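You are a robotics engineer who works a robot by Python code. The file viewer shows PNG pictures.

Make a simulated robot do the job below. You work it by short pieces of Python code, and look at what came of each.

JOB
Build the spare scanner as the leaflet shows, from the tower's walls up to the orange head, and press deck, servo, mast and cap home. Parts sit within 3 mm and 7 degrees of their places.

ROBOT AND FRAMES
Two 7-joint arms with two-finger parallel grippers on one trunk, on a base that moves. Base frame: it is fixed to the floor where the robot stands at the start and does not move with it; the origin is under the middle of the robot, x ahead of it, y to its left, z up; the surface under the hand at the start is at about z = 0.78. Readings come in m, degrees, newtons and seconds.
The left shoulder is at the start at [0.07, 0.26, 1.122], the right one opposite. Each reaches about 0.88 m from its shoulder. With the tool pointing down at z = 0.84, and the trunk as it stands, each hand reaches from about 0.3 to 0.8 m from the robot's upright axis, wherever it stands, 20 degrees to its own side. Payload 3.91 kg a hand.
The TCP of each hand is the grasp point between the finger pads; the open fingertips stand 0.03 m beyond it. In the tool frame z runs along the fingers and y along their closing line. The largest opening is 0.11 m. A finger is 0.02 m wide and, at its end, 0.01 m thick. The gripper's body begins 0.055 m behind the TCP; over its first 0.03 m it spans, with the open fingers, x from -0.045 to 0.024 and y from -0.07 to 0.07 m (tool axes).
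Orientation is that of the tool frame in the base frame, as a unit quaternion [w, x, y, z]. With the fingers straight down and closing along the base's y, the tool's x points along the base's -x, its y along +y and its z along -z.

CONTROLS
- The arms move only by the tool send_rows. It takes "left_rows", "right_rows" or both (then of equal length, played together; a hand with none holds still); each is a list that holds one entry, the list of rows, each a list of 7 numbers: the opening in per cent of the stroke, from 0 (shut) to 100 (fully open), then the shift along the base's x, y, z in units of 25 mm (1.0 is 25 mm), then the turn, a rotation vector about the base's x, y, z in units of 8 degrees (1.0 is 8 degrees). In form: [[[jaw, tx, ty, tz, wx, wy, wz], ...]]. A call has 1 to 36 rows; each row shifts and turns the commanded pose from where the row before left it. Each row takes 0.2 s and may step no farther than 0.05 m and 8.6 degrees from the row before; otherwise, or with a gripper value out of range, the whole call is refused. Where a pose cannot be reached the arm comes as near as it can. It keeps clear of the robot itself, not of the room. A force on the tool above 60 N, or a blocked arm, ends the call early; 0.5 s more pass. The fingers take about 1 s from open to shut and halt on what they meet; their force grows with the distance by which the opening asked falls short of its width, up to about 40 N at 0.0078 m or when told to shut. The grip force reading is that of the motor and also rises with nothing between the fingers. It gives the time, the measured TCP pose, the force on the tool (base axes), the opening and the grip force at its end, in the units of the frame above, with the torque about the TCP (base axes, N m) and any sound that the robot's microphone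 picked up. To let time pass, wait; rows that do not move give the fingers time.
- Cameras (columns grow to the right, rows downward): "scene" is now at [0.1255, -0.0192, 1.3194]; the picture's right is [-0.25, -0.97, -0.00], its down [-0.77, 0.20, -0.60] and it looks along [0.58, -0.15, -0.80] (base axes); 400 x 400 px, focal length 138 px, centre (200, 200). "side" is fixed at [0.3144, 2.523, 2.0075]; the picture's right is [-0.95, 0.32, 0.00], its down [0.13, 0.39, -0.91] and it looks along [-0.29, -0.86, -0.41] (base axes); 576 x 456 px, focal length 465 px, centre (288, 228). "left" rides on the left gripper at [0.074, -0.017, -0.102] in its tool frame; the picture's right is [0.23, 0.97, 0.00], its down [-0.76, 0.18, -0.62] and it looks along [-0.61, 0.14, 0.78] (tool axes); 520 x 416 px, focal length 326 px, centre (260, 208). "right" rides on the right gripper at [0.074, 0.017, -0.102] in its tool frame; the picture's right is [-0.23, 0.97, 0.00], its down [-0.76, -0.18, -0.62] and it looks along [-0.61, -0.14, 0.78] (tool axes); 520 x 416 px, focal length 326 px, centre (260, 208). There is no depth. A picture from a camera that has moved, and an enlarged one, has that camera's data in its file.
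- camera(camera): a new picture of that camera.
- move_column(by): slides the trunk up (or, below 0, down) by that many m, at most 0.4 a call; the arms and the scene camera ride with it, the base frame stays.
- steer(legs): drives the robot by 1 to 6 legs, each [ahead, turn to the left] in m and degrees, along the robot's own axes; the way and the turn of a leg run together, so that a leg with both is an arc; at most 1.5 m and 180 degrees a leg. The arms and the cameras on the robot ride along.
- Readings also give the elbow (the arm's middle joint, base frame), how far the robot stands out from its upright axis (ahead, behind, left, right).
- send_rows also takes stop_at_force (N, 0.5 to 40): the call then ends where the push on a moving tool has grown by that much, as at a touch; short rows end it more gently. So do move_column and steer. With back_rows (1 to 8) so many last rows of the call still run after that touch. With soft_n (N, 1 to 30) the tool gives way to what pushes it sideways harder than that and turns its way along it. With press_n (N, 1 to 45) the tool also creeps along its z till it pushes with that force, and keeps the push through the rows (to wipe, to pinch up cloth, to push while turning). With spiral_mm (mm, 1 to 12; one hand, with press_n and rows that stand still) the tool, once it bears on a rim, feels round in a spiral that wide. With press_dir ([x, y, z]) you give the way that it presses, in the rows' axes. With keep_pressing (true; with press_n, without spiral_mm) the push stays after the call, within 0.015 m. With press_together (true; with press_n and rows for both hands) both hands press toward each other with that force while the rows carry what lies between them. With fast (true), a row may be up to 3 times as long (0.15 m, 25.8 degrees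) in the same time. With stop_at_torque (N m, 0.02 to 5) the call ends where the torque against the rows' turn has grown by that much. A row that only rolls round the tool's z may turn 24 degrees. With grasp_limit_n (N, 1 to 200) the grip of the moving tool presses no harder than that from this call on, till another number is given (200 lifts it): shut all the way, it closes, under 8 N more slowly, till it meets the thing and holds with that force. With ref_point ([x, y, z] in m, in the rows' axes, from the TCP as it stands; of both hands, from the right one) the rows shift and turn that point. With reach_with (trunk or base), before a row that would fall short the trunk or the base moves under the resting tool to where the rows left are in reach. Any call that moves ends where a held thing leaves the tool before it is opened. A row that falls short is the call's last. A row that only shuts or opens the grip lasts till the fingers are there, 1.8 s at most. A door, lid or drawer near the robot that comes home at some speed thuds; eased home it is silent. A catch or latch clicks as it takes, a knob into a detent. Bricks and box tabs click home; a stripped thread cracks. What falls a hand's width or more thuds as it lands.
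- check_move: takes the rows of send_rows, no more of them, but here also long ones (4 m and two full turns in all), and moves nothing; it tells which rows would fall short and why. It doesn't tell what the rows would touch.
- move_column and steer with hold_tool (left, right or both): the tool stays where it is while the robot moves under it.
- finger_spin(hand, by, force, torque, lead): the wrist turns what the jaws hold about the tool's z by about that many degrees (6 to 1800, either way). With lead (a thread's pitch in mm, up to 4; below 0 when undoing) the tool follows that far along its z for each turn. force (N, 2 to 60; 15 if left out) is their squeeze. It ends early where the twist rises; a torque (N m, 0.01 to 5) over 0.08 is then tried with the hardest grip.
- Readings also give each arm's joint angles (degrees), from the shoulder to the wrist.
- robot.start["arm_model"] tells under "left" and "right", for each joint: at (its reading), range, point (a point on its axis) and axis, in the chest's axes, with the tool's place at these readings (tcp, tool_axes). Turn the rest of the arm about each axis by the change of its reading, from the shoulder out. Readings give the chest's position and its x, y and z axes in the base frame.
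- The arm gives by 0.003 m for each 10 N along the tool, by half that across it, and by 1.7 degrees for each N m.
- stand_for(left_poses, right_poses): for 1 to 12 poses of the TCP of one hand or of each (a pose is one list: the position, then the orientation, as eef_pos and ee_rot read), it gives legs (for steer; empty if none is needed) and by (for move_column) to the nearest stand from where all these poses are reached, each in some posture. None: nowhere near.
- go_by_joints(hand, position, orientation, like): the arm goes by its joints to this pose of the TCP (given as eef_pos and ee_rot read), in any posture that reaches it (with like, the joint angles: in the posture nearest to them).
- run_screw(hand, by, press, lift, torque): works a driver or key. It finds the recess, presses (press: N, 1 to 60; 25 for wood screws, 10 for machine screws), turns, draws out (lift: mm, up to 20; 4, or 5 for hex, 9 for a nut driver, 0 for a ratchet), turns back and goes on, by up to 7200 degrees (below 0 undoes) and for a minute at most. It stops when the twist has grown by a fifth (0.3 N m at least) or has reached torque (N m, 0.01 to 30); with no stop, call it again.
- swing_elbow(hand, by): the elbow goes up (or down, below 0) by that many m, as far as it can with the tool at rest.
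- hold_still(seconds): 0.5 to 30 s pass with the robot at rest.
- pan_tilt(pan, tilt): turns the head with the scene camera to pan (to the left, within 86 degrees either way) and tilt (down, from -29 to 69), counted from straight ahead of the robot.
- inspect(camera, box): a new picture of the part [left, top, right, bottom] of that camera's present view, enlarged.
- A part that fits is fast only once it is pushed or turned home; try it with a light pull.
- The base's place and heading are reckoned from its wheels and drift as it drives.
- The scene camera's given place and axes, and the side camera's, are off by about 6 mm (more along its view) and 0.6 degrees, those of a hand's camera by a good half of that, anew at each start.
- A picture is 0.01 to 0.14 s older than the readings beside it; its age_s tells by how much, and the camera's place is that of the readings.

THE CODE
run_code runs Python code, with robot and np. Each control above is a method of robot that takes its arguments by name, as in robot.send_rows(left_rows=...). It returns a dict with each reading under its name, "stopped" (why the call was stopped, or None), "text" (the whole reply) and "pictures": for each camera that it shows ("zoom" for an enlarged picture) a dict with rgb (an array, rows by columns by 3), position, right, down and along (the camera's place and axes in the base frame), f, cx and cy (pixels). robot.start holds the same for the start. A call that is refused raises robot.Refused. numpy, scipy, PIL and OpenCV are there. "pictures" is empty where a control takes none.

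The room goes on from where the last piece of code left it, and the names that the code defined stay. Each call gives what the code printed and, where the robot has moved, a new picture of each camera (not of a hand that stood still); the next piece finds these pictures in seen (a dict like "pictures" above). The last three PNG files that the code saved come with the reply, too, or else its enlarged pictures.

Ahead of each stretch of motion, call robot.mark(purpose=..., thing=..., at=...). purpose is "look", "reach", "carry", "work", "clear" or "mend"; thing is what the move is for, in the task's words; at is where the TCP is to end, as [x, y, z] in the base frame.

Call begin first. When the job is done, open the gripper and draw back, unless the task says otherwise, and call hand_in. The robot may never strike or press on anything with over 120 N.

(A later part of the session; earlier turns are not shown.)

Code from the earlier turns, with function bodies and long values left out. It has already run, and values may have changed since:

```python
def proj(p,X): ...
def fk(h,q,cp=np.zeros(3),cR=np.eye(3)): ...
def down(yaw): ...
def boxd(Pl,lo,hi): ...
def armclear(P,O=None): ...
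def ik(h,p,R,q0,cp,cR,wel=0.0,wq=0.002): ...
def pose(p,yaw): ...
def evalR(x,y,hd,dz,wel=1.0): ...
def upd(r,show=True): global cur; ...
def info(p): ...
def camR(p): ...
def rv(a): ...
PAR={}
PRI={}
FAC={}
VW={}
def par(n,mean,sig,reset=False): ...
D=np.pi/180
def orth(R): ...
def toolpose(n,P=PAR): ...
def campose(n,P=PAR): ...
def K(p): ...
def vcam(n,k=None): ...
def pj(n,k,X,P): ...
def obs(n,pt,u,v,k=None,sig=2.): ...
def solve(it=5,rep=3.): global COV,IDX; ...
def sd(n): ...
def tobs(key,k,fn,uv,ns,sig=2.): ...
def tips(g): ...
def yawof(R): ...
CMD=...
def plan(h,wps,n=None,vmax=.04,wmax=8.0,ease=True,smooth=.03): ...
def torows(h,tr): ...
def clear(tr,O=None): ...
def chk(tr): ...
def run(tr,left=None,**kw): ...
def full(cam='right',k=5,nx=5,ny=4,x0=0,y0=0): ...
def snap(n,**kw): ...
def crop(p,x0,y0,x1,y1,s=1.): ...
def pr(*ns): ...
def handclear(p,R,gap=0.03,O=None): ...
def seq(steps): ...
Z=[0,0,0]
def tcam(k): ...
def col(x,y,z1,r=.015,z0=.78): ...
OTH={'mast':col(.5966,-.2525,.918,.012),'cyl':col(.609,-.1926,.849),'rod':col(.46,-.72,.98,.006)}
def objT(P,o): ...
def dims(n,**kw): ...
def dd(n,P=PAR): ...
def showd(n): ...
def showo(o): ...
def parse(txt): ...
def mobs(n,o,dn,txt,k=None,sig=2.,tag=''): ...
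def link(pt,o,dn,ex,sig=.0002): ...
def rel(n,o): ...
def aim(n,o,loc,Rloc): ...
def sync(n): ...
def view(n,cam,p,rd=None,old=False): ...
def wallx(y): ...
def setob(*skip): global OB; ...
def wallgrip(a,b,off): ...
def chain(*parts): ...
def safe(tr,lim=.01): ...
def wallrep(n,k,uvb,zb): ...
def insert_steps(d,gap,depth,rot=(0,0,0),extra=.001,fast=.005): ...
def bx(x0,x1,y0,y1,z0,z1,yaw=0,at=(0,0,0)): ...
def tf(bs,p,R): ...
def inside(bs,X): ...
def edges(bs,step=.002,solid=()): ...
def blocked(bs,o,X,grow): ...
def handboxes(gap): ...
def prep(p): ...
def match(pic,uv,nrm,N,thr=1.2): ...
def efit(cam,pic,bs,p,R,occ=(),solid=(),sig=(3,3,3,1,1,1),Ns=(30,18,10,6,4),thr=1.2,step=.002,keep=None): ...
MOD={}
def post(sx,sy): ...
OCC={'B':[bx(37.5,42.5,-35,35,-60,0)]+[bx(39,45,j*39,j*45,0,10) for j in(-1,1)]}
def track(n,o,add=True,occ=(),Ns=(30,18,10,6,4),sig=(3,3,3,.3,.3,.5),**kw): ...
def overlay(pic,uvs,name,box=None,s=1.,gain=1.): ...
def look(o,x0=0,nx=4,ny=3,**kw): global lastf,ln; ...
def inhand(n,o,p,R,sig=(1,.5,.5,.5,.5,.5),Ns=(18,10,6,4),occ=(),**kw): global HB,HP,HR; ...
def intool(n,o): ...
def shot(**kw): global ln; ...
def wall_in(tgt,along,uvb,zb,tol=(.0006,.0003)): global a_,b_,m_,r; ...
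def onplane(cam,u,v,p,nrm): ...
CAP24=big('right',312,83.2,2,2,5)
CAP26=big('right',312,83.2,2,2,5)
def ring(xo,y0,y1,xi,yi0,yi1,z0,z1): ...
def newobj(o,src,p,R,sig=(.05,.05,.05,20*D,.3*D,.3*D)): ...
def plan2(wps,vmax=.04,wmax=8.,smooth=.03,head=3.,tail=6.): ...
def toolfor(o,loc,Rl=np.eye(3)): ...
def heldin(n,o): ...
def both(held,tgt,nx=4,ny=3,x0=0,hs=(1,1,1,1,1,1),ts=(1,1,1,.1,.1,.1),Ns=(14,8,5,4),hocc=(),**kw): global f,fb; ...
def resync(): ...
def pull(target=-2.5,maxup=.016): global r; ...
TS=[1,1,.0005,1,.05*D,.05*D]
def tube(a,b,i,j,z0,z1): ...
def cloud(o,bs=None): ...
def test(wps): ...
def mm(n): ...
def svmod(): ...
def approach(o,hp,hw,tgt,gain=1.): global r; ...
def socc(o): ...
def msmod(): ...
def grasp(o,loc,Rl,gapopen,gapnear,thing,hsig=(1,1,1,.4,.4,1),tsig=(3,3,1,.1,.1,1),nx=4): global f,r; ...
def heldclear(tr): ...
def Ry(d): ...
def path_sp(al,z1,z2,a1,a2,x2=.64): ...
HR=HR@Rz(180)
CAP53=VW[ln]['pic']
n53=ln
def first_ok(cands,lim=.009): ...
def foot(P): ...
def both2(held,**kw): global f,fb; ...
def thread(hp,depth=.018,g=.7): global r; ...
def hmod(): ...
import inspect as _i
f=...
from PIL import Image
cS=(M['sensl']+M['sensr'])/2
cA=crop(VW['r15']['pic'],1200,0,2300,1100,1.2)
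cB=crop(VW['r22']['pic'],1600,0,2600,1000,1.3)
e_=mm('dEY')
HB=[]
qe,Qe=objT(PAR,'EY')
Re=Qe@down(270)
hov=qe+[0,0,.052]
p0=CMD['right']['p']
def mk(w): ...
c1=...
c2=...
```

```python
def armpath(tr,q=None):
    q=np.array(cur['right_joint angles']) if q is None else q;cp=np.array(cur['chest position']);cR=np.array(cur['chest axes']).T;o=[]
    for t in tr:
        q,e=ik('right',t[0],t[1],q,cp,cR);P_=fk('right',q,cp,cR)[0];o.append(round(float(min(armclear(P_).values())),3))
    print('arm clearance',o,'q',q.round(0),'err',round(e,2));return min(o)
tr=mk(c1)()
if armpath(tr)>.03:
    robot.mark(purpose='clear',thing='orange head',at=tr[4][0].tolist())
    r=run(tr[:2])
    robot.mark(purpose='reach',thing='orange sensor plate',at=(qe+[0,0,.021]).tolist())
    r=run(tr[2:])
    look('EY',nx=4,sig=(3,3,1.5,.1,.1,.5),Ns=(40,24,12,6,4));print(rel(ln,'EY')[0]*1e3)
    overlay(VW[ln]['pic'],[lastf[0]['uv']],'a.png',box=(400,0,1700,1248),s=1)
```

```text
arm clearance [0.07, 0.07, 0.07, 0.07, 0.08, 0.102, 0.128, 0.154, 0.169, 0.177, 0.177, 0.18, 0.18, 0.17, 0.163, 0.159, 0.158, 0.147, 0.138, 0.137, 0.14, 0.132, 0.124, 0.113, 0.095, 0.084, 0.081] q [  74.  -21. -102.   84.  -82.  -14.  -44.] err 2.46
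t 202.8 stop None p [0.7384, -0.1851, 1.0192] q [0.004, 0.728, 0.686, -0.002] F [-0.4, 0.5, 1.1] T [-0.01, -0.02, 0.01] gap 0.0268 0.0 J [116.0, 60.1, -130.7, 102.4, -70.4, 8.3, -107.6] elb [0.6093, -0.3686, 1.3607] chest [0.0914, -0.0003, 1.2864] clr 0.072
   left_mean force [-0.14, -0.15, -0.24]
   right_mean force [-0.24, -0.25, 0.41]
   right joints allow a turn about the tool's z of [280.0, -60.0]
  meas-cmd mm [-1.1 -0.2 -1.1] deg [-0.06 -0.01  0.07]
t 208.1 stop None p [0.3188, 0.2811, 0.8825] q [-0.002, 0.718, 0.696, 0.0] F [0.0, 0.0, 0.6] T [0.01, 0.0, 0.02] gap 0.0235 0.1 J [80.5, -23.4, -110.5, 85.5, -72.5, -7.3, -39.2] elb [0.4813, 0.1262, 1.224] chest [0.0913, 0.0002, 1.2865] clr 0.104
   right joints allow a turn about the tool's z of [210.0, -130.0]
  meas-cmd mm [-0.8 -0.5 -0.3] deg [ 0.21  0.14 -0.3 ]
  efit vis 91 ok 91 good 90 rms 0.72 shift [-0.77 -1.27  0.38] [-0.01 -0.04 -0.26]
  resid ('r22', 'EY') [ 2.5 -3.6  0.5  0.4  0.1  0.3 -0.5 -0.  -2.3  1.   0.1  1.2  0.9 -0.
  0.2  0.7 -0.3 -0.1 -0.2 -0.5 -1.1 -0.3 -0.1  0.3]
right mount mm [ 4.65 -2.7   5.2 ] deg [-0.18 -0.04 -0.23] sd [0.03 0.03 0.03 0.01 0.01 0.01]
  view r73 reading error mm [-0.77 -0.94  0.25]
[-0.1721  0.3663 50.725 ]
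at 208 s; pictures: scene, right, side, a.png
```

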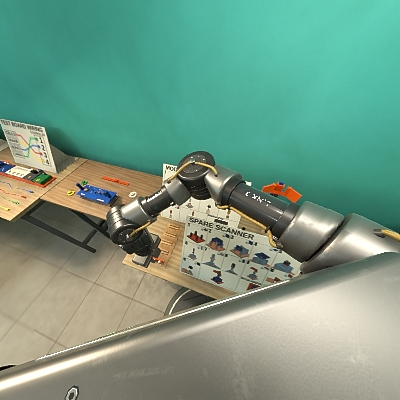

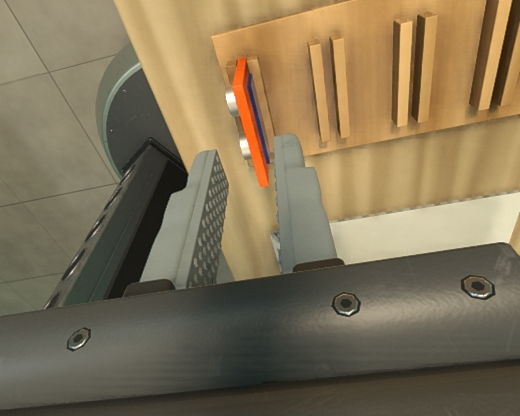

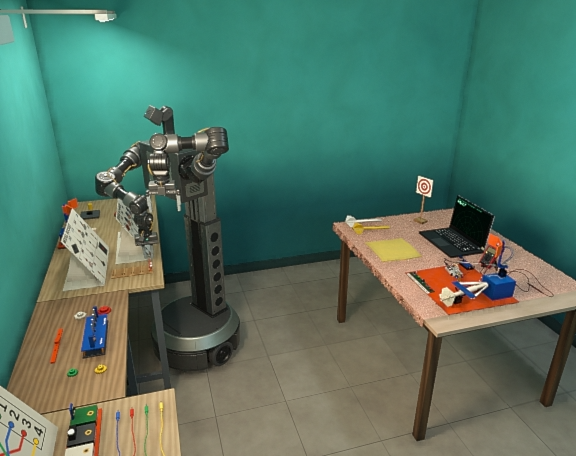

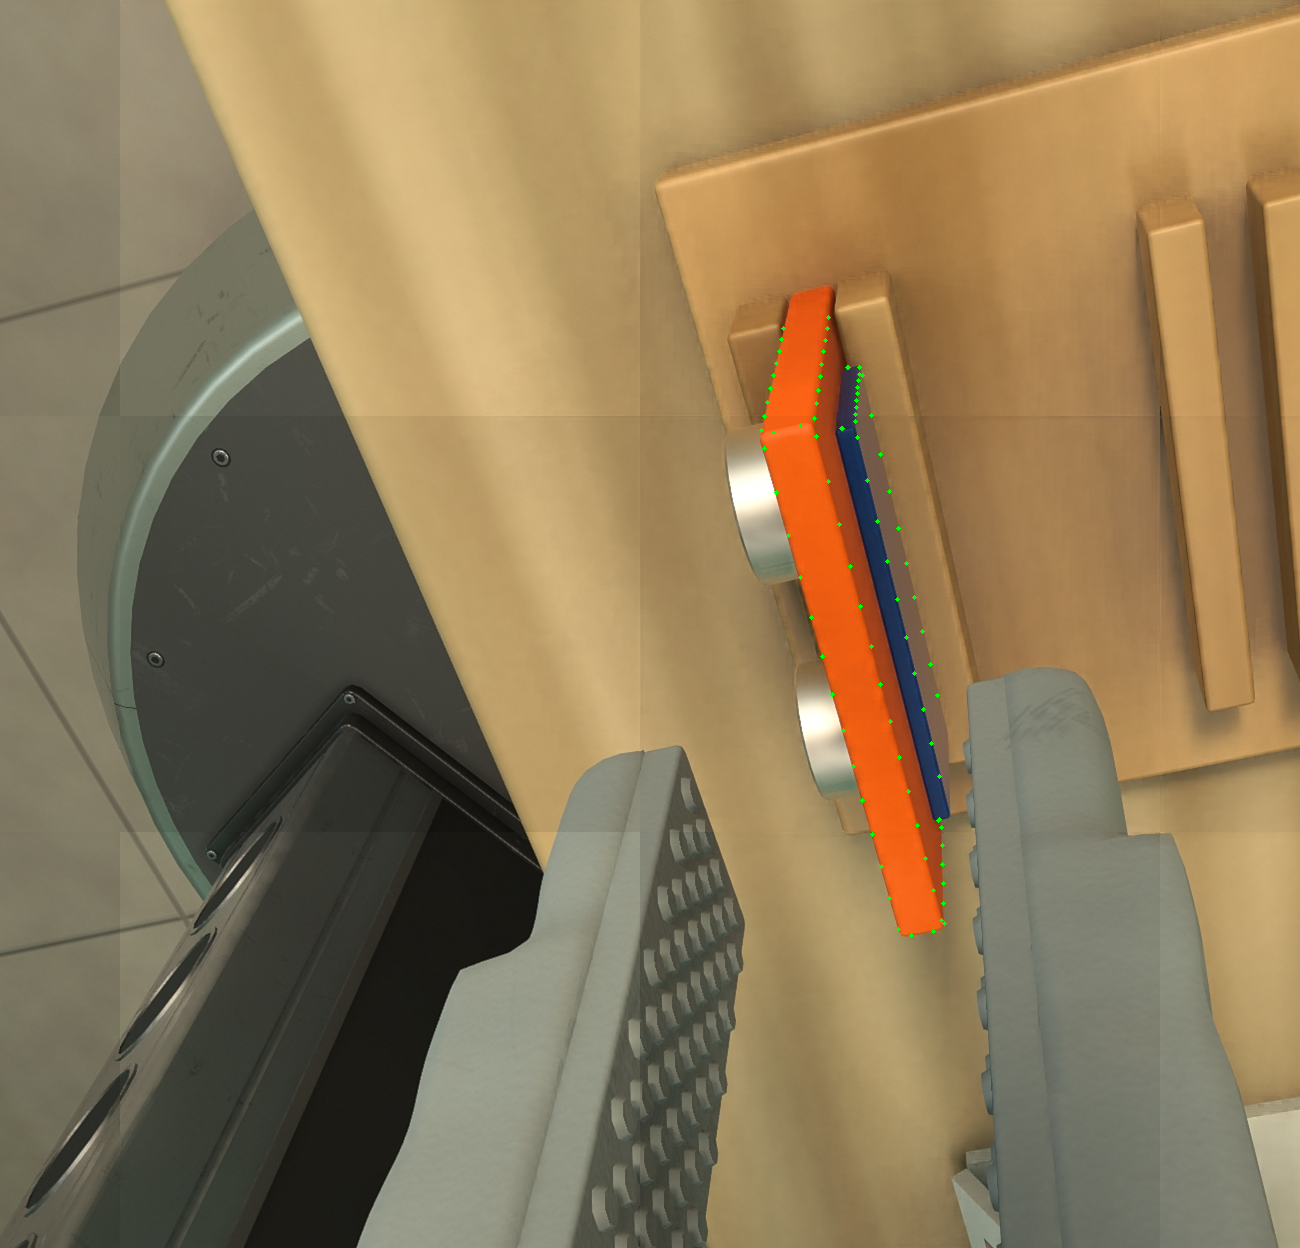

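```python
ok=grasp('EY',[0,0,.021],down(270),.018,.010,'orange sensor plate',hsig=(1,.7,1,.7,.7,.7),tsig=(2,2,1.5,.1,.1,.5));print(ok)
pic=VW[ln]['pic'];overlay(pic,[f['uv']] if ok else [lastf[0]['uv']],'a.png',box=(400,0,1700,1248),s=1)
```

```text
shift mm [  0.17  -0.4  -29.72] turn [-0.17 -0.26  0.1 ]
t 209.4 stop None p [0.3196, 0.2816, 0.8519] q [0.001, 0.717, 0.697, 0.002] F [0.2, -0.7, -0.7] T [0.01, 0.04, 0.01] gap 0.0188 0.0 J [75.3, -23.4, -111.4, 80.8, -72.7, -11.1, -43.4] elb [0.4749, 0.1251, 1.1909] chest [0.0921, 0.0001, 1.2886] clr 0.078
   right joints allow a turn about the tool's z of [220.0, -130.0]
  meas-cmd mm [ 0.1  0.2 -0.1] deg [ 0.12 -0.23 -0.04]
  efit vis 71 ok 70 good 70 rms 0.78 shift [ 0.09 -0.71  0.34] [-0.01 -0.03 -0.1 ]
  resid ('r22', 'EY') [ 2.6 -3.6  0.6  0.4  0.1  0.3 -0.5 -0.1 -2.2  1.1  0.1  1.3  1.  -0.
  0.2  0.7 -0.4 -0.2 -0.2 -0.5 -1.  -0.2 -0.1  0.3]
right mount mm [ 4.65 -2.7   5.2 ] deg [-0.18 -0.04 -0.23] sd [0.03 0.03 0.03 0.01 0.01 0.01]
  view r74 reading error mm [-0.01 -0.58  0.08]
  tcp in part [-0.2355  0.9441 20.615 ]
t 210.6 stop None p [0.3192, 0.2824, 0.8522] q [0.0, 0.715, 0.699, 0.002] F [-0.4, -0.4, 1.0] T [-0.01, 0.0, 0.03] gap 0.0037 39.8 J [75.4, -23.3, -111.4, 81.0, -72.7, -11.0, -43.6] elb [0.4744, 0.1232, 1.1929] chest [0.0921, -0.0, 1.2885] clr 0.078
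   left_mean force [-0.04, -0.17, 0.15]
   right_mean force [-0.41, -0.08, 0.35]
   right joints allow a turn about the tool's z of [220.0, -130.0]
  meas-cmd mm [-0.4  0.2  0.5] deg [ 0.04 -0.07  0.35]
  efit vis 60 ok 57 good 57 rms 0.57 shift [ 0.5  -0.04 -0.04] [ 0.09  0.41 -0.3 ]
  in hand [-0.5075 -0.0595 20.5694] [[0.006, 1.0, -0.0041], [1.0, -0.006, 0.0025], [0.0025, -0.0041, -1.0]]
True
at 211 s; pictures: scene, right, side, a.png
```

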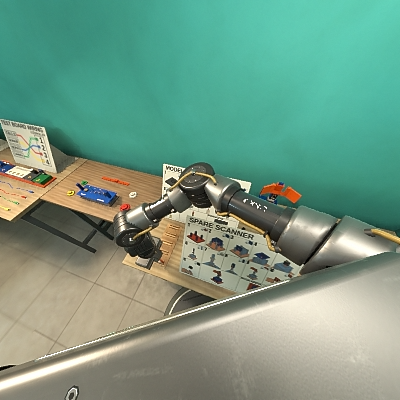

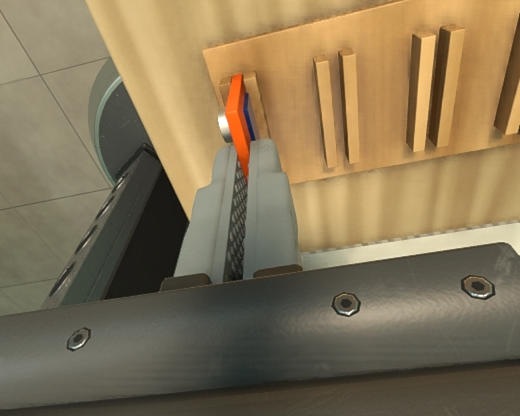

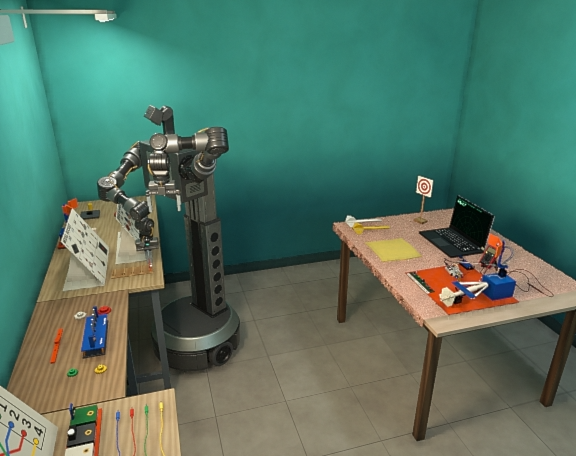

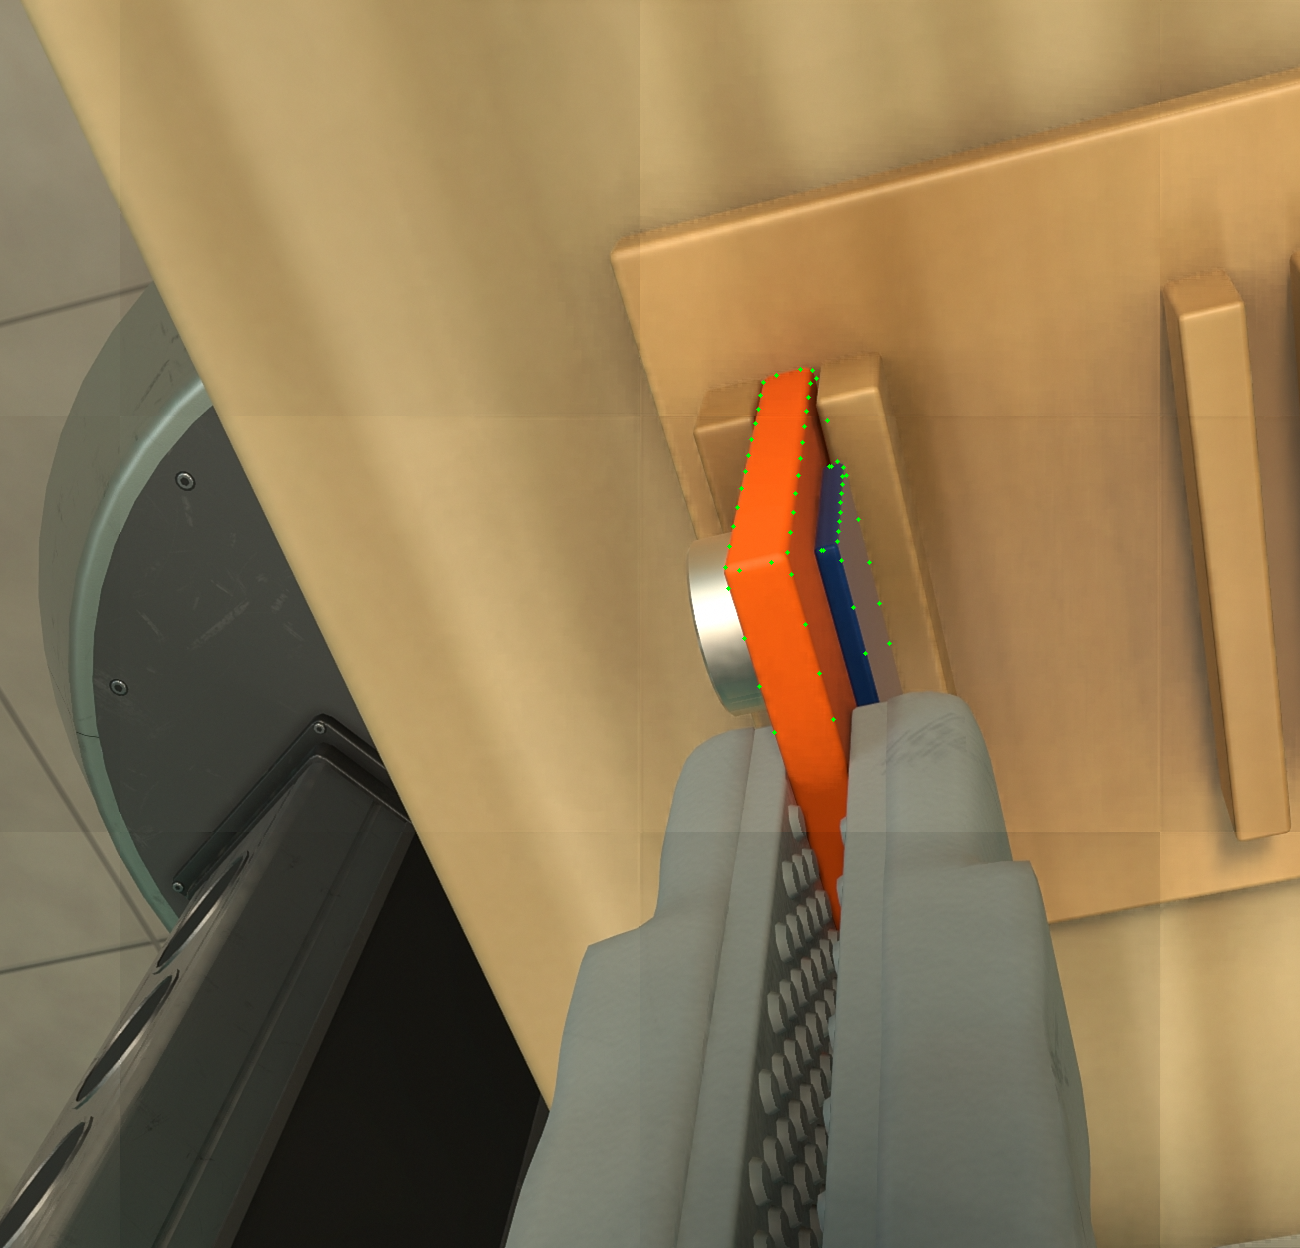

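```python
hE=e_['h']/1e3
MOD['EB']=tf(MOD['EY'],np.array([0,0,hE]),np.eye(3));eyes=tf(OCC['EY'][:2],np.array([0,0,hE]),np.eye(3))
HP=HP+HR@[0,0,-hE];HB=tf(MOD['EB'],HP,HR)
HELD=(np.array([-.029,-.010,.02]),np.array([.029,.005,.068]))
p,R=toolfor('HM',[-.022,0,.0515+.010]);print(p,yawof(R))
p0=CMD['right']['p']
tr=plan2([(p0+[0,0,.04],None,None),((.335,.28,1.0),None,None),((.375,.25,1.11),R,None),((.45,.165,1.145),R,None),((.58,.0,1.145),R,None),(p+[-.03,.035,.038],R,None),(p+[0,0,.015],R,None),(p,R,None)],head=4,tail=7,smooth=.02)
ok=safe(tr,.009);hc=heldclear(tr);print(hc)
if ok and armpath(tr)>.03 and min(hc[:-4])>.02:
    robot.mark(purpose='carry',thing='orange sensor plate',at=(p+[0,0,-.0567]).tolist())
    r=run(tr)
    n=shot(nx=4,ny=3);f=inhand(n,'EB',HP,HR,sig=(.7,.4,.3,.7,.7,.4),Ns=(14,8,5,4),occ=tf(eyes,HP,HR));HB=HB+tf(eyes,HP,HR)
    fb=track(n,'HM',sig=(2,2,1.5,.8,.8,1),Ns=(30,18,10,6,4),add=False)
    overlay(VW[n]['pic'],[f['uv'],fb['uv']],'a.png',box=(100,0,1700,1248),s=1)
```

```text
[ 0.7174 -0.1828  1.1024] -93.30637620434098
27 rows {'fing': (0.049, [0.72, -0.18, 1.1]), 'body': (0.062, [0.32, 0.28, 0.86]), 'cam': (0.095, [0.72, -0.18, 1.1]), 'held': (0.009, [0.72, -0.18, 1.1])} every row is in reach
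[0.08, 0.08, 0.08, 0.082, 0.086, 0.088, 0.085, 0.083, 0.072, 0.046, 0.031, 0.034, 0.039, 0.055, 0.076, 0.099, 0.102, 0.08, 0.059, 0.044, 0.05, 0.045, 0.037, 0.027, 0.019, 0.012, 0.009]
arm clearance [0.058, 0.074, 0.099, 0.122, 0.134, 0.144, 0.155, 0.172, 0.184, 0.182, 0.186, 0.192, 0.186, 0.174, 0.166, 0.162, 0.163, 0.168, 0.175, 0.166, 0.143, 0.124, 0.109, 0.099, 0.093, 0.093, 0.093] q [ 128.   61. -129.  109.  -80.   15. -104.] err 0.0
t 216.3 stop None p [0.7171, -0.1824, 1.1033] q [0.004, 0.728, 0.686, -0.001] F [0.0, 0.2, 0.0] T [-0.01, -0.01, 0.0] gap 0.0037 40.1 J [131.5, 59.7, -134.4, 109.1, -77.2, 15.8, -103.5] elb [0.5865, -0.3809, 1.4121] chest [0.0916, 0.0006, 1.2881] clr 0.093
   right joints allow a turn about the tool's z of [270.0, -70.0]
  meas-cmd mm [-0.3  0.4  0.9] deg [-0.04 -0.04 -0.1 ]
  efit vis 60 ok 59 good 59 rms 0.66 shift [0.08 0.15 0.  ] [-0.16  0.13  0.03]
  in hand [-0.2343 -0.0262 67.2849] [[0.0054, 1.0, -0.0064], [1.0, -0.0054, -0.0003], [-0.0003, -0.0064, -1.0]]
  efit vis 250 ok 212 good 200 rms 1.26 shift [0.49 0.61 0.87] [ 0.15 -0.84  0.36]
at 216 s; pictures: scene, right, side, a.png
```

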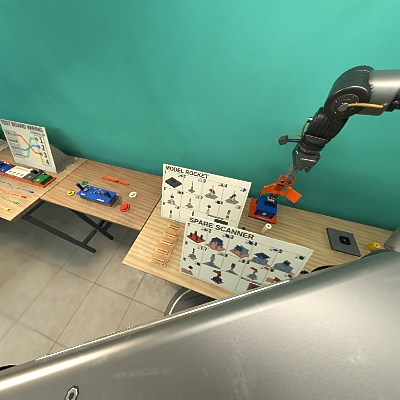

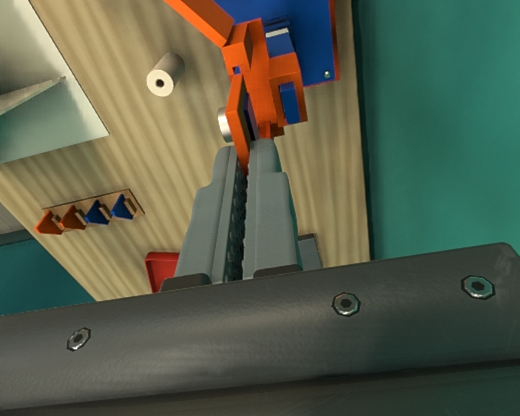

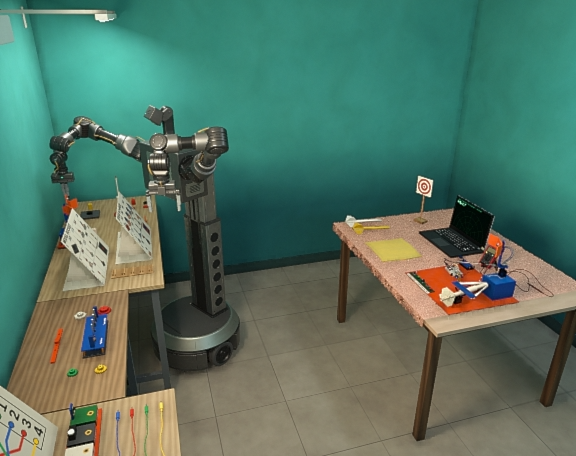

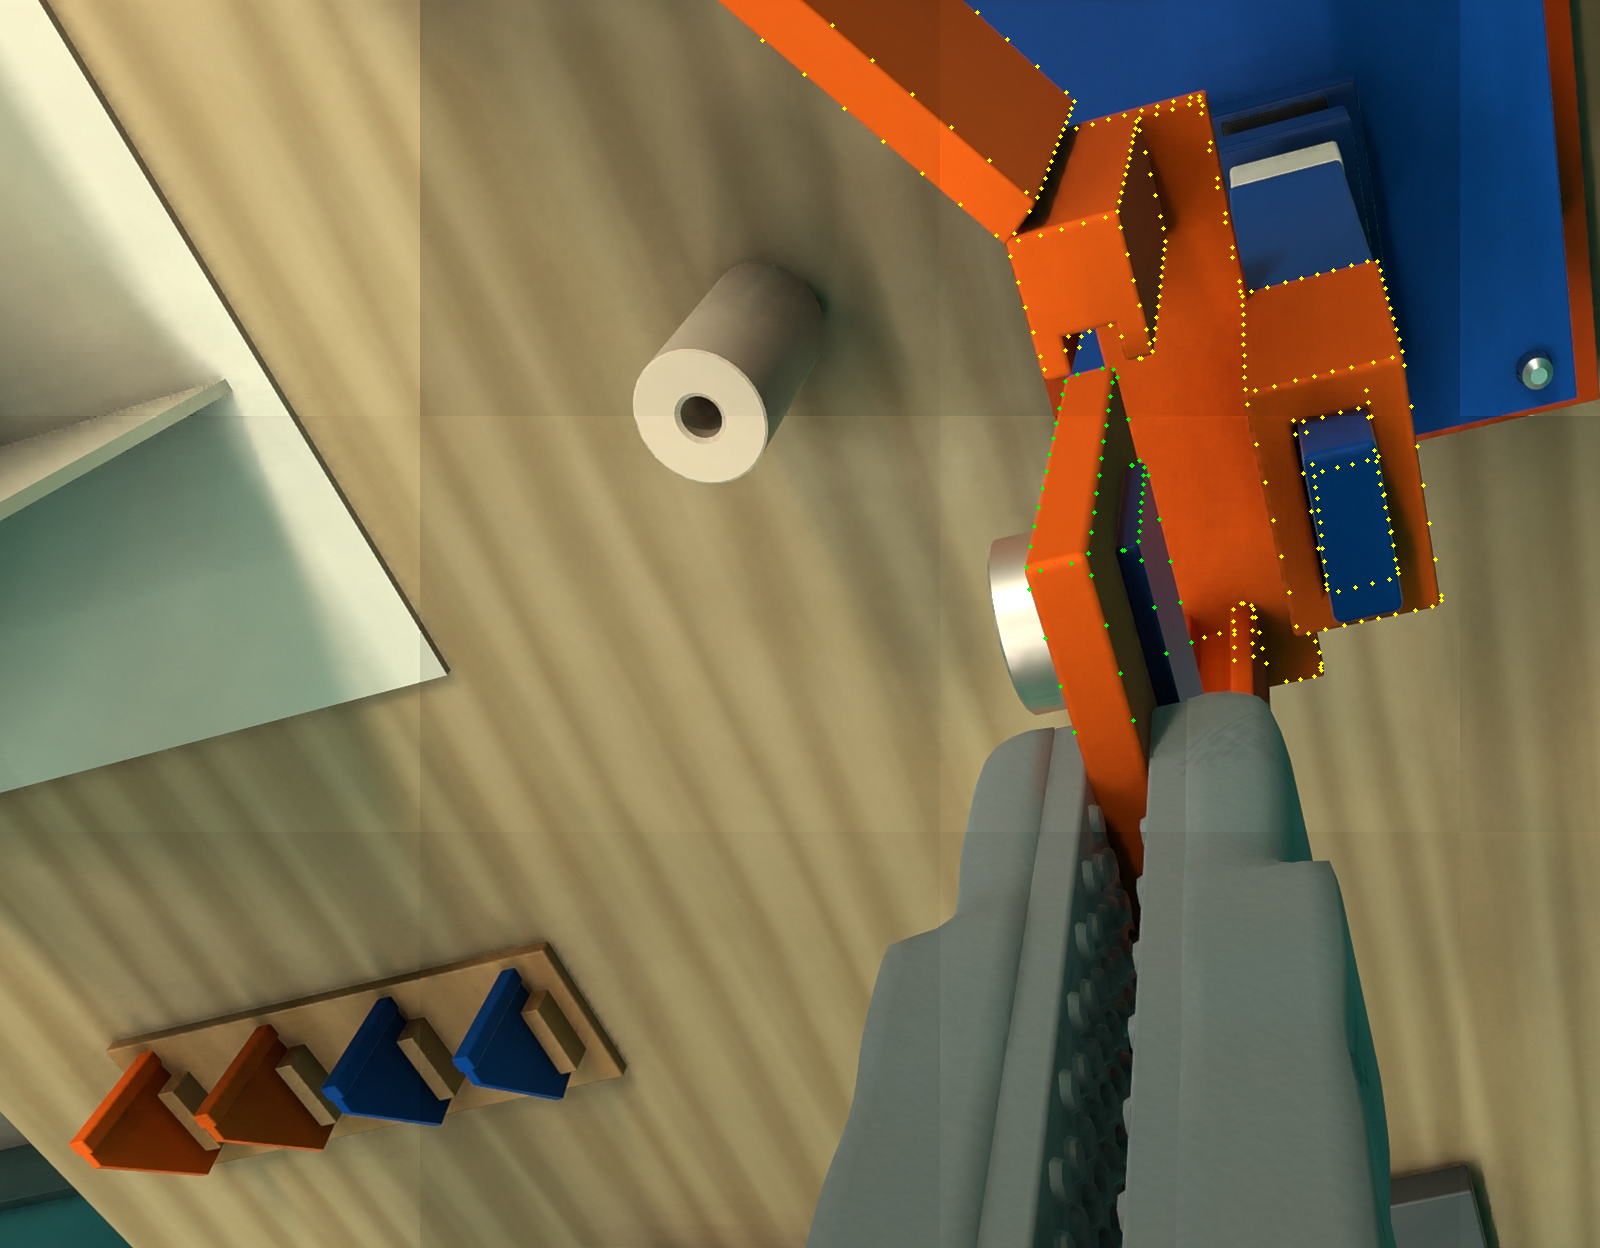

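```python
OCC['HM']=[bx(-4.6,4.6,-10.6,10.6,-10,50)]
def both3(n=None):
    global f,fb,HB
    if n is None:n=shot(nx=4,ny=3)
    f=inhand(n,'EB',HP,HR,sig=(.4,.3,.2,.5,.5,.3),Ns=(10,6,4),occ=tf(eyes,HP,HR)+tf(MOD['HM'],*intool(n,'HM')));HB=HB+tf(eyes,HP,HR)
    fb=track(n,'HM',sig=(2,2,1.5,.8,.8,1),Ns=(24,14,8,5,4));solve(3);sync(n);hp,hw=heldin(n,'HM');print('  rel. groove top',((hp-[-.022,0,.0515])*1e3).round(2));return hp,hw
hp,hw=both3(n);showo('HM')
if np.abs(hp-[-.022,0,.0615]).max()<.004:
    approach('HM',hp,hw,[-.022,0,.0538],gain=.7)
    hp,hw=both3()
overlay(VW[ln]['pic'],[f['uv'],fb['uv']],'a.png',box=(1000,200,1600,800),s=2)
```

```text
efit vis 60 ok 59 good 59 rms 0.64 shift [ 0.03  0.03 -0.  ] [-0.04  0.04 -0.  ]
  in hand [-0.2045 -0.0002 67.2845] [[0.0054, 1.0, -0.0071], [1.0, -0.0054, -0.001], [-0.001, -0.0071, -1.0]]
  efit vis 195 ok 175 good 159 rms 1.25 shift [0.44 0.63 0.84] [ 0.22 -0.87  0.24]
  resid ('r22', 'EY') [ 2.6 -3.6  0.6  0.4  0.1  0.3 -0.5 -0.1 -2.2  1.1  0.1  1.3  1.  -0.
  0.2  0.7 -0.4 -0.2 -0.2 -0.5 -1.  -0.2 -0.1  0.3]
right mount mm [ 4.65 -2.7   5.2 ] deg [-0.18 -0.04 -0.23] sd [0.03 0.03 0.03 0.01 0.01 0.01]
  held part at mm [-21.62  -0.41  62.17] deg [-0.18  0.74 -0.43]
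  rel. groove top [ 0.38 -0.41 10.67]
HM [ 0.7399 -0.1843  0.9743] yaw,tilt [-2.66  0.04 -1.03] sd [0.6  0.61 0.57 0.11 0.13 0.13]
t 217.1 stop None p [0.7161, -0.1828, 1.0957] q [0.007, 0.724, 0.689, 0.004] F [-0.3, -0.5, -0.7] T [-0.01, 0.0, -0.01] gap 0.0037 39.9 J [130.6, 60.3, -134.4, 110.0, -76.2, 14.0, -103.3] elb [0.5895, -0.3787, 1.4065] chest [0.0916, 0.0005, 1.2881] clr 0.096
   right joints allow a turn about the tool's z of [270.0, -70.0]
  meas-cmd mm [0.1 0.  0.7] deg [ 0.12 -0.08  0.23]
  efit vis 60 ok 58 good 58 rms 0.61 shift [ 0.01  0.01 -0.  ] [-0.02  0.01  0.  ]
  in hand [-0.194   0.014  67.2831] [[0.0054, 1.0, -0.0073], [1.0, -0.0054, -0.0013], [-0.0014, -0.0073, -1.0]]
  efit vis 180 ok 158 good 158 rms 1.46 shift [ 0.29 -1.15  0.86] [ 0.2  -0.18 -0.19]
  resid ('r22', 'EY') [ 2.6 -3.6  0.6  0.4  0.1  0.3 -0.5 -0.1 -2.2  1.1  0.1  1.3  1.  -0.
  0.2  0.7 -0.4 -0.2 -0.2 -0.5 -1.  -0.2 -0.1  0.3]
right mount mm [ 4.65 -2.7   5.2 ] deg [-0.18 -0.04 -0.23] sd [0.03 0.03 0.03 0.01 0.01 0.01]
  held part at mm [-21.58  -0.02  53.53] deg [-0.08  0.16  0.22]
  rel. groove top [ 0.42 -0.02  2.03]
at 217 s; pictures: scene, right, side, a.png
```

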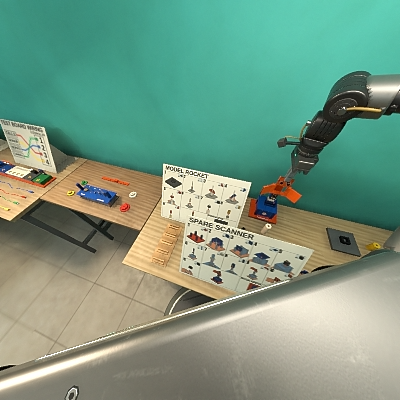

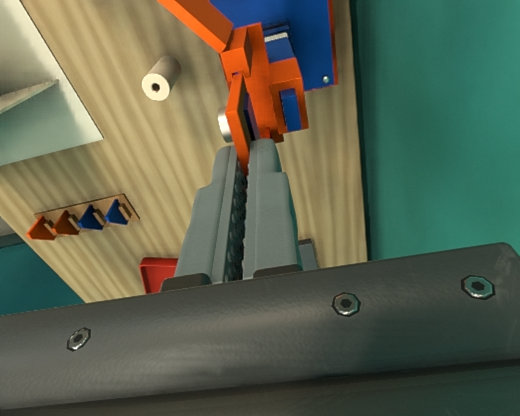

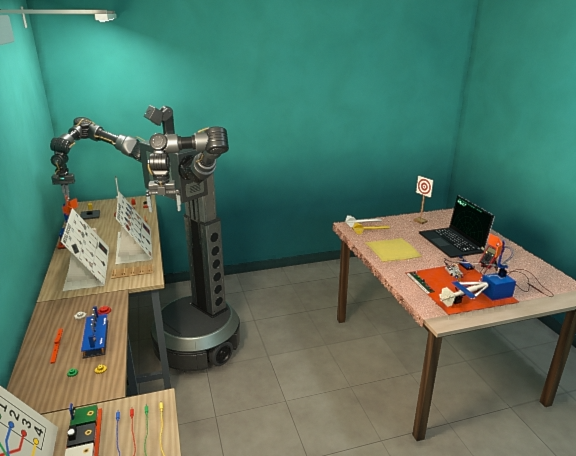

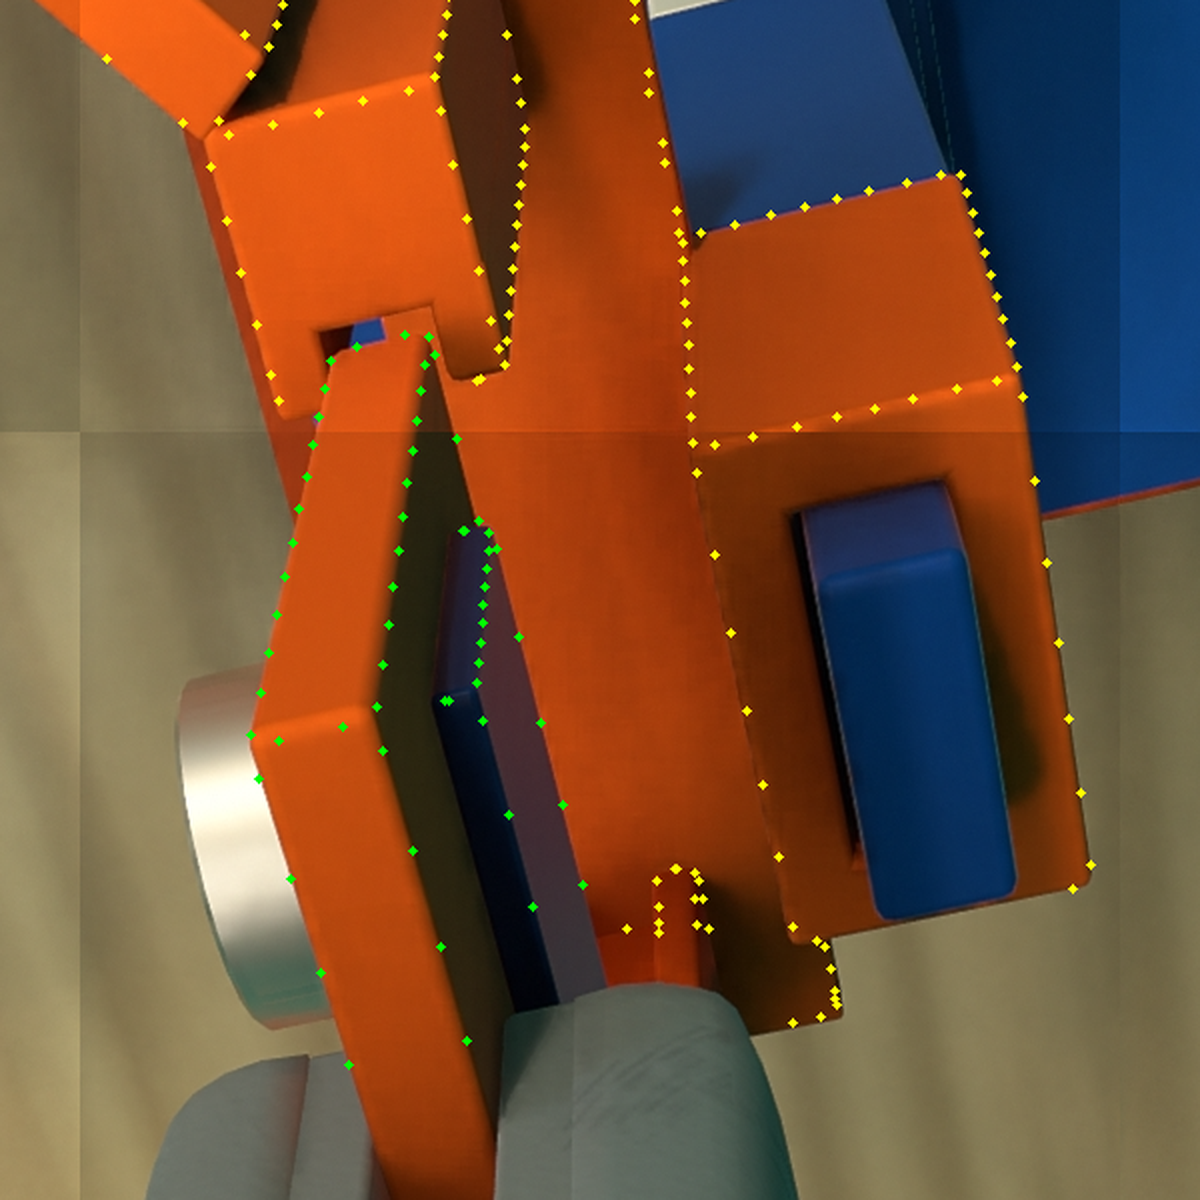

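```python
qh2,Qh2=objT(PAR,'HM');dz=lambda a:(Qh2@[0,0,-a],None)
tr=seq([(Qh2@[-.0004,0,-.0004],None),dz(.001),dz(.0008),dz(.0008),dz(.001),dz(.0015),dz(.003)]+[dz(.005)]*7+[dz(.003),dz(.0015),dz(.001),dz(.001),dz(.001)])
r=run(tr,stop_at_force=4)
par('HM0',PAR['HM'].copy(),(.002,.002,.001,3*D,1.5*D,1.5*D),True)
n=shot(nx=4,ny=3);f=inhand(n,'EB',HP,HR,sig=(.7,.4,.3,.7,.7,.4),Ns=(14,8,5,4),occ=tf(eyes,HP,HR)+tf(MOD['HM'],*intool(n,'HM')));HB=HB+tf(eyes,HP,HR)
fb=track(n,'HM',sig=(2,2,1.5,.8,.8,1),Ns=(30,18,10,6,4),add=False)
pt_,Rt_=toolpose(n);print('plate bottom in head mm',(fb['R'].T@(pt_+Rt_@HP-fb['p']))*1e3)
overlay(VW[n]['pic'],[f['uv'],fb['uv']],'a.png',box=(300,0,1700,1248),s=1)
```

```text
t 221.5 stop stopped in row 19 (right hand): the force on the tool changed by as much as was asked; the commanded pose now lies on the row's line, as far along as the tool got p [0.7174, -0.1827, 1.0455] q [0.007, 0.724, 0.689, 0.006] F [-0.4, 0.4, 0.0] T [0.01, -0.02, 0.01] gap 0.0037 40.0 J [122.6, 61.4, -133.0, 109.7, -72.1, 8.6, -103.2] elb [0.5976, -0.3812, 1.3765] chest [0.0916, 0.0005, 1.2876] clr 0.096
   right joints allow a turn about the tool's z of [270.0, -70.0]
   stopped in row 19 (right hand) the force on the tool changed by as much as was asked; the commanded pose now lies on the row's line, as far along as the tool got
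  meas-cmd mm [0.3 0.5 1.4] deg [ 0.2  -0.18  0.04]
  STOPPED, command reset
  efit vis 8 ok 8 good 8 rms 0.48 shift [0.   0.04 0.  ] [-0.06 -0.    0.  ]
  in hand [-0.1933  0.0519 67.2858] [[0.0053, 1.0, -0.0073], [1.0, -0.0053, -0.0024], [-0.0024, -0.0072, -1.0]]
  efit vis 160 ok 132 good 127 rms 1.53 shift [ 0.79  0.33 -0.61] [ 0.02 -0.42  0.04]
plate bottom in head mm [-22.494   -0.2642   4.7953]
at 222 s; pictures: scene, right, side, a.png
```

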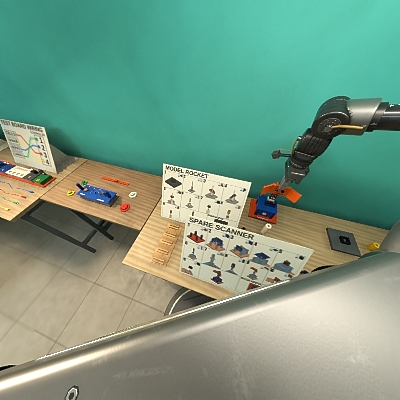

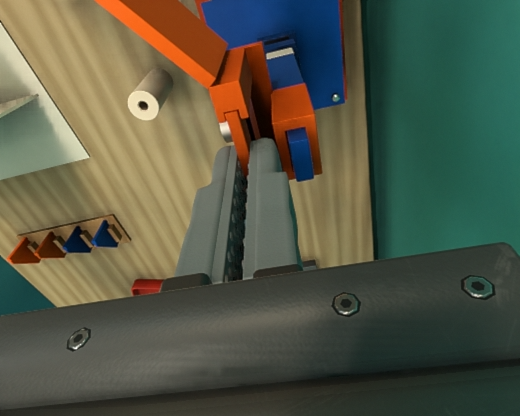

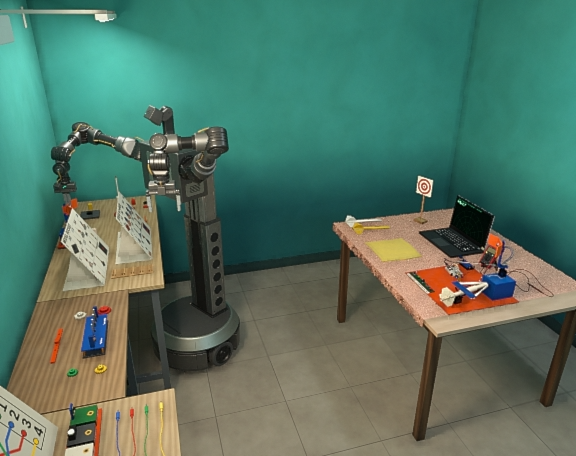

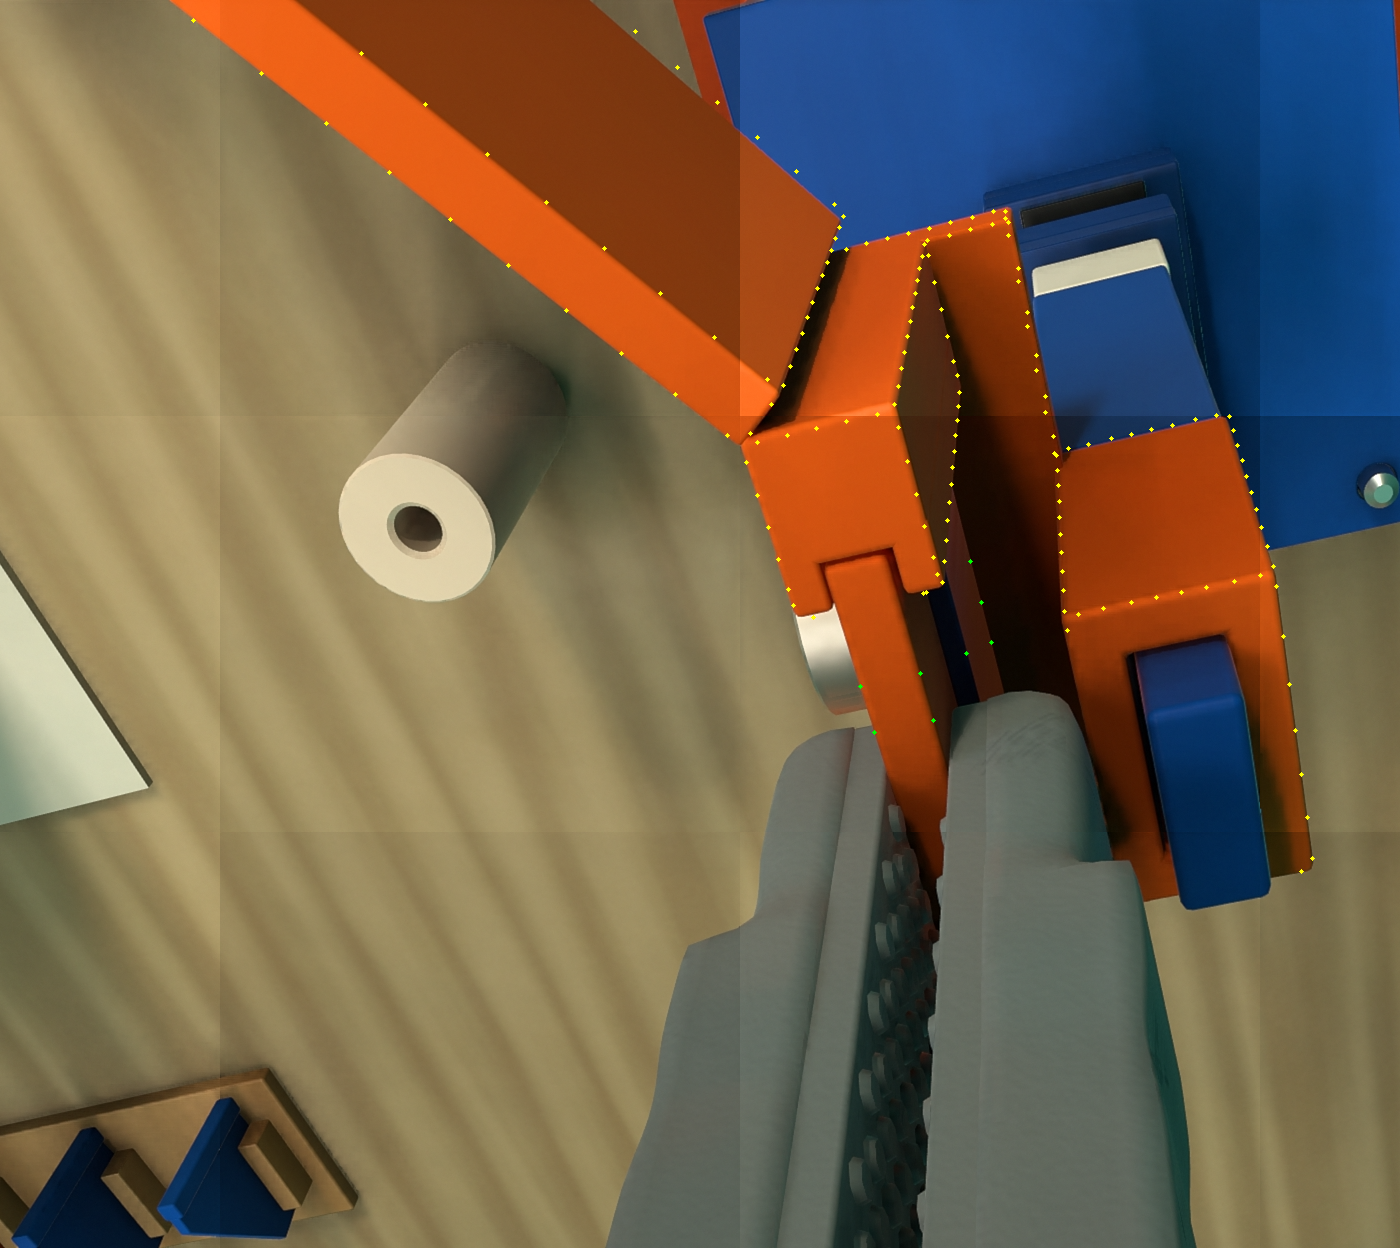

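```python
del PAR['HM0'];PRI.pop('HM0',None)
cC=np.array([.59,-.08,.79]);tiles=[];CV={}
ext={'r24':CAP24,'r26':CAP26,n53:CAP53}
for n_ in VW:
    for pic in [VW[n_].get('pic')]+([ext[n_]] if n_ in ext else []):
        if pic is None:continue
        cam=vcam(n_,K(pic));u=proj(cam,cC);h_,w_=pic['rgb'].shape[:2];dist=(cC-cam['position'])@cam['along']
        if dist>0 and 20<u[0]<w_-20 and 20<u[1]<h_-20 and cam['f']/dist>1500:
            print(n_,np.round(u),round(dist,3),np.round(cam['position'],3),pic['rgb'].shape,'px/mm',round(cam['f']/dist/1e3,1))
            hw_=int(.032*cam['f']/dist);x0,y0=int(u[0])-hw_,int(u[1])-hw_;c_=crop(pic,x0,y0,x0+2*hw_,y0+2*hw_,480/(2*hw_));CV[(n_,len(tiles))]=c_;tiles.append(c_['rgb'][:480,:480])
while len(tiles)%4:tiles.append(np.zeros((480,480,3),np.uint8))
mo=np.vstack([np.hstack(tiles[i:i+4]) for i in range(0,len(tiles),4)])
Image.fromarray((255*(mo/255.)**.55).astype(np.uint8)).save('a.png');print(list(CV))
```

```text
r0 [2867.  681.] 0.382 [ 0.386 -0.295  1.158] (1664, 3120, 3) px/mm 5.1
r1 [1690.  281.] 0.514 [ 0.386 -0.296  1.328] (1248, 2080, 3) px/mm 2.5
r6 [2498.  678.] 0.282 [ 0.753 -0.259  1.05 ] (1664, 2600, 3) px/mm 5.8
r24 [519. 380.] 0.269 [ 0.675 -0.247  1.026] (832, 1040, 3) px/mm 6.1
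r26 [695. 619.] 0.218 [ 0.675 -0.246  0.961] (832, 1040, 3) px/mm 7.5
r30 [2407.  841.] 0.249 [ 0.715 -0.253  1.003] (1248, 2600, 3) px/mm 6.6
r43 [501. 829.] 0.311 [ 0.661 -0.291  1.057] (1248, 2600, 3) px/mm 5.2
r44 [395. 983.] 0.275 [ 0.662 -0.293  1.011] (1248, 2080, 3) px/mm 5.9
r45 [394. 987.] 0.275 [ 0.661 -0.293  1.011] (1248, 2080, 3) px/mm 5.9
r53 [738. 617.] 0.41 [ 0.76  -0.197  1.186] (1248, 2080, 3) px/mm 4.0
r53 [738. 617.] 0.41 [ 0.76  -0.197  1.186] (1248, 2080, 3) px/mm 4.0
r54 [747. 618.] 0.408 [ 0.761 -0.198  1.182] (1248, 2080, 3) px/mm 4.0
r55 [740. 619.] 0.405 [ 0.762 -0.197  1.178] (1248, 2080, 3) px/mm 4.0
r56 [696. 602.] 0.383 [ 0.761 -0.197  1.156] (1248, 2080, 3) px/mm 4.3
r57 [395. 492.] 0.282 [ 0.762 -0.197  1.055] (1664, 2600, 3) px/mm 5.8
[('r0', 0), ('r1', 1), ('r6', 2), ('r24', 3), ('r26', 4), ('r30', 5), ('r43', 6), ('r44', 7), ('r45', 8), ('r53', 9), ('r53', 10), ('r54', 11), ('r55', 12), ('r56', 13), ('r57', 14)]
at 222 s; pictures: a.png
```

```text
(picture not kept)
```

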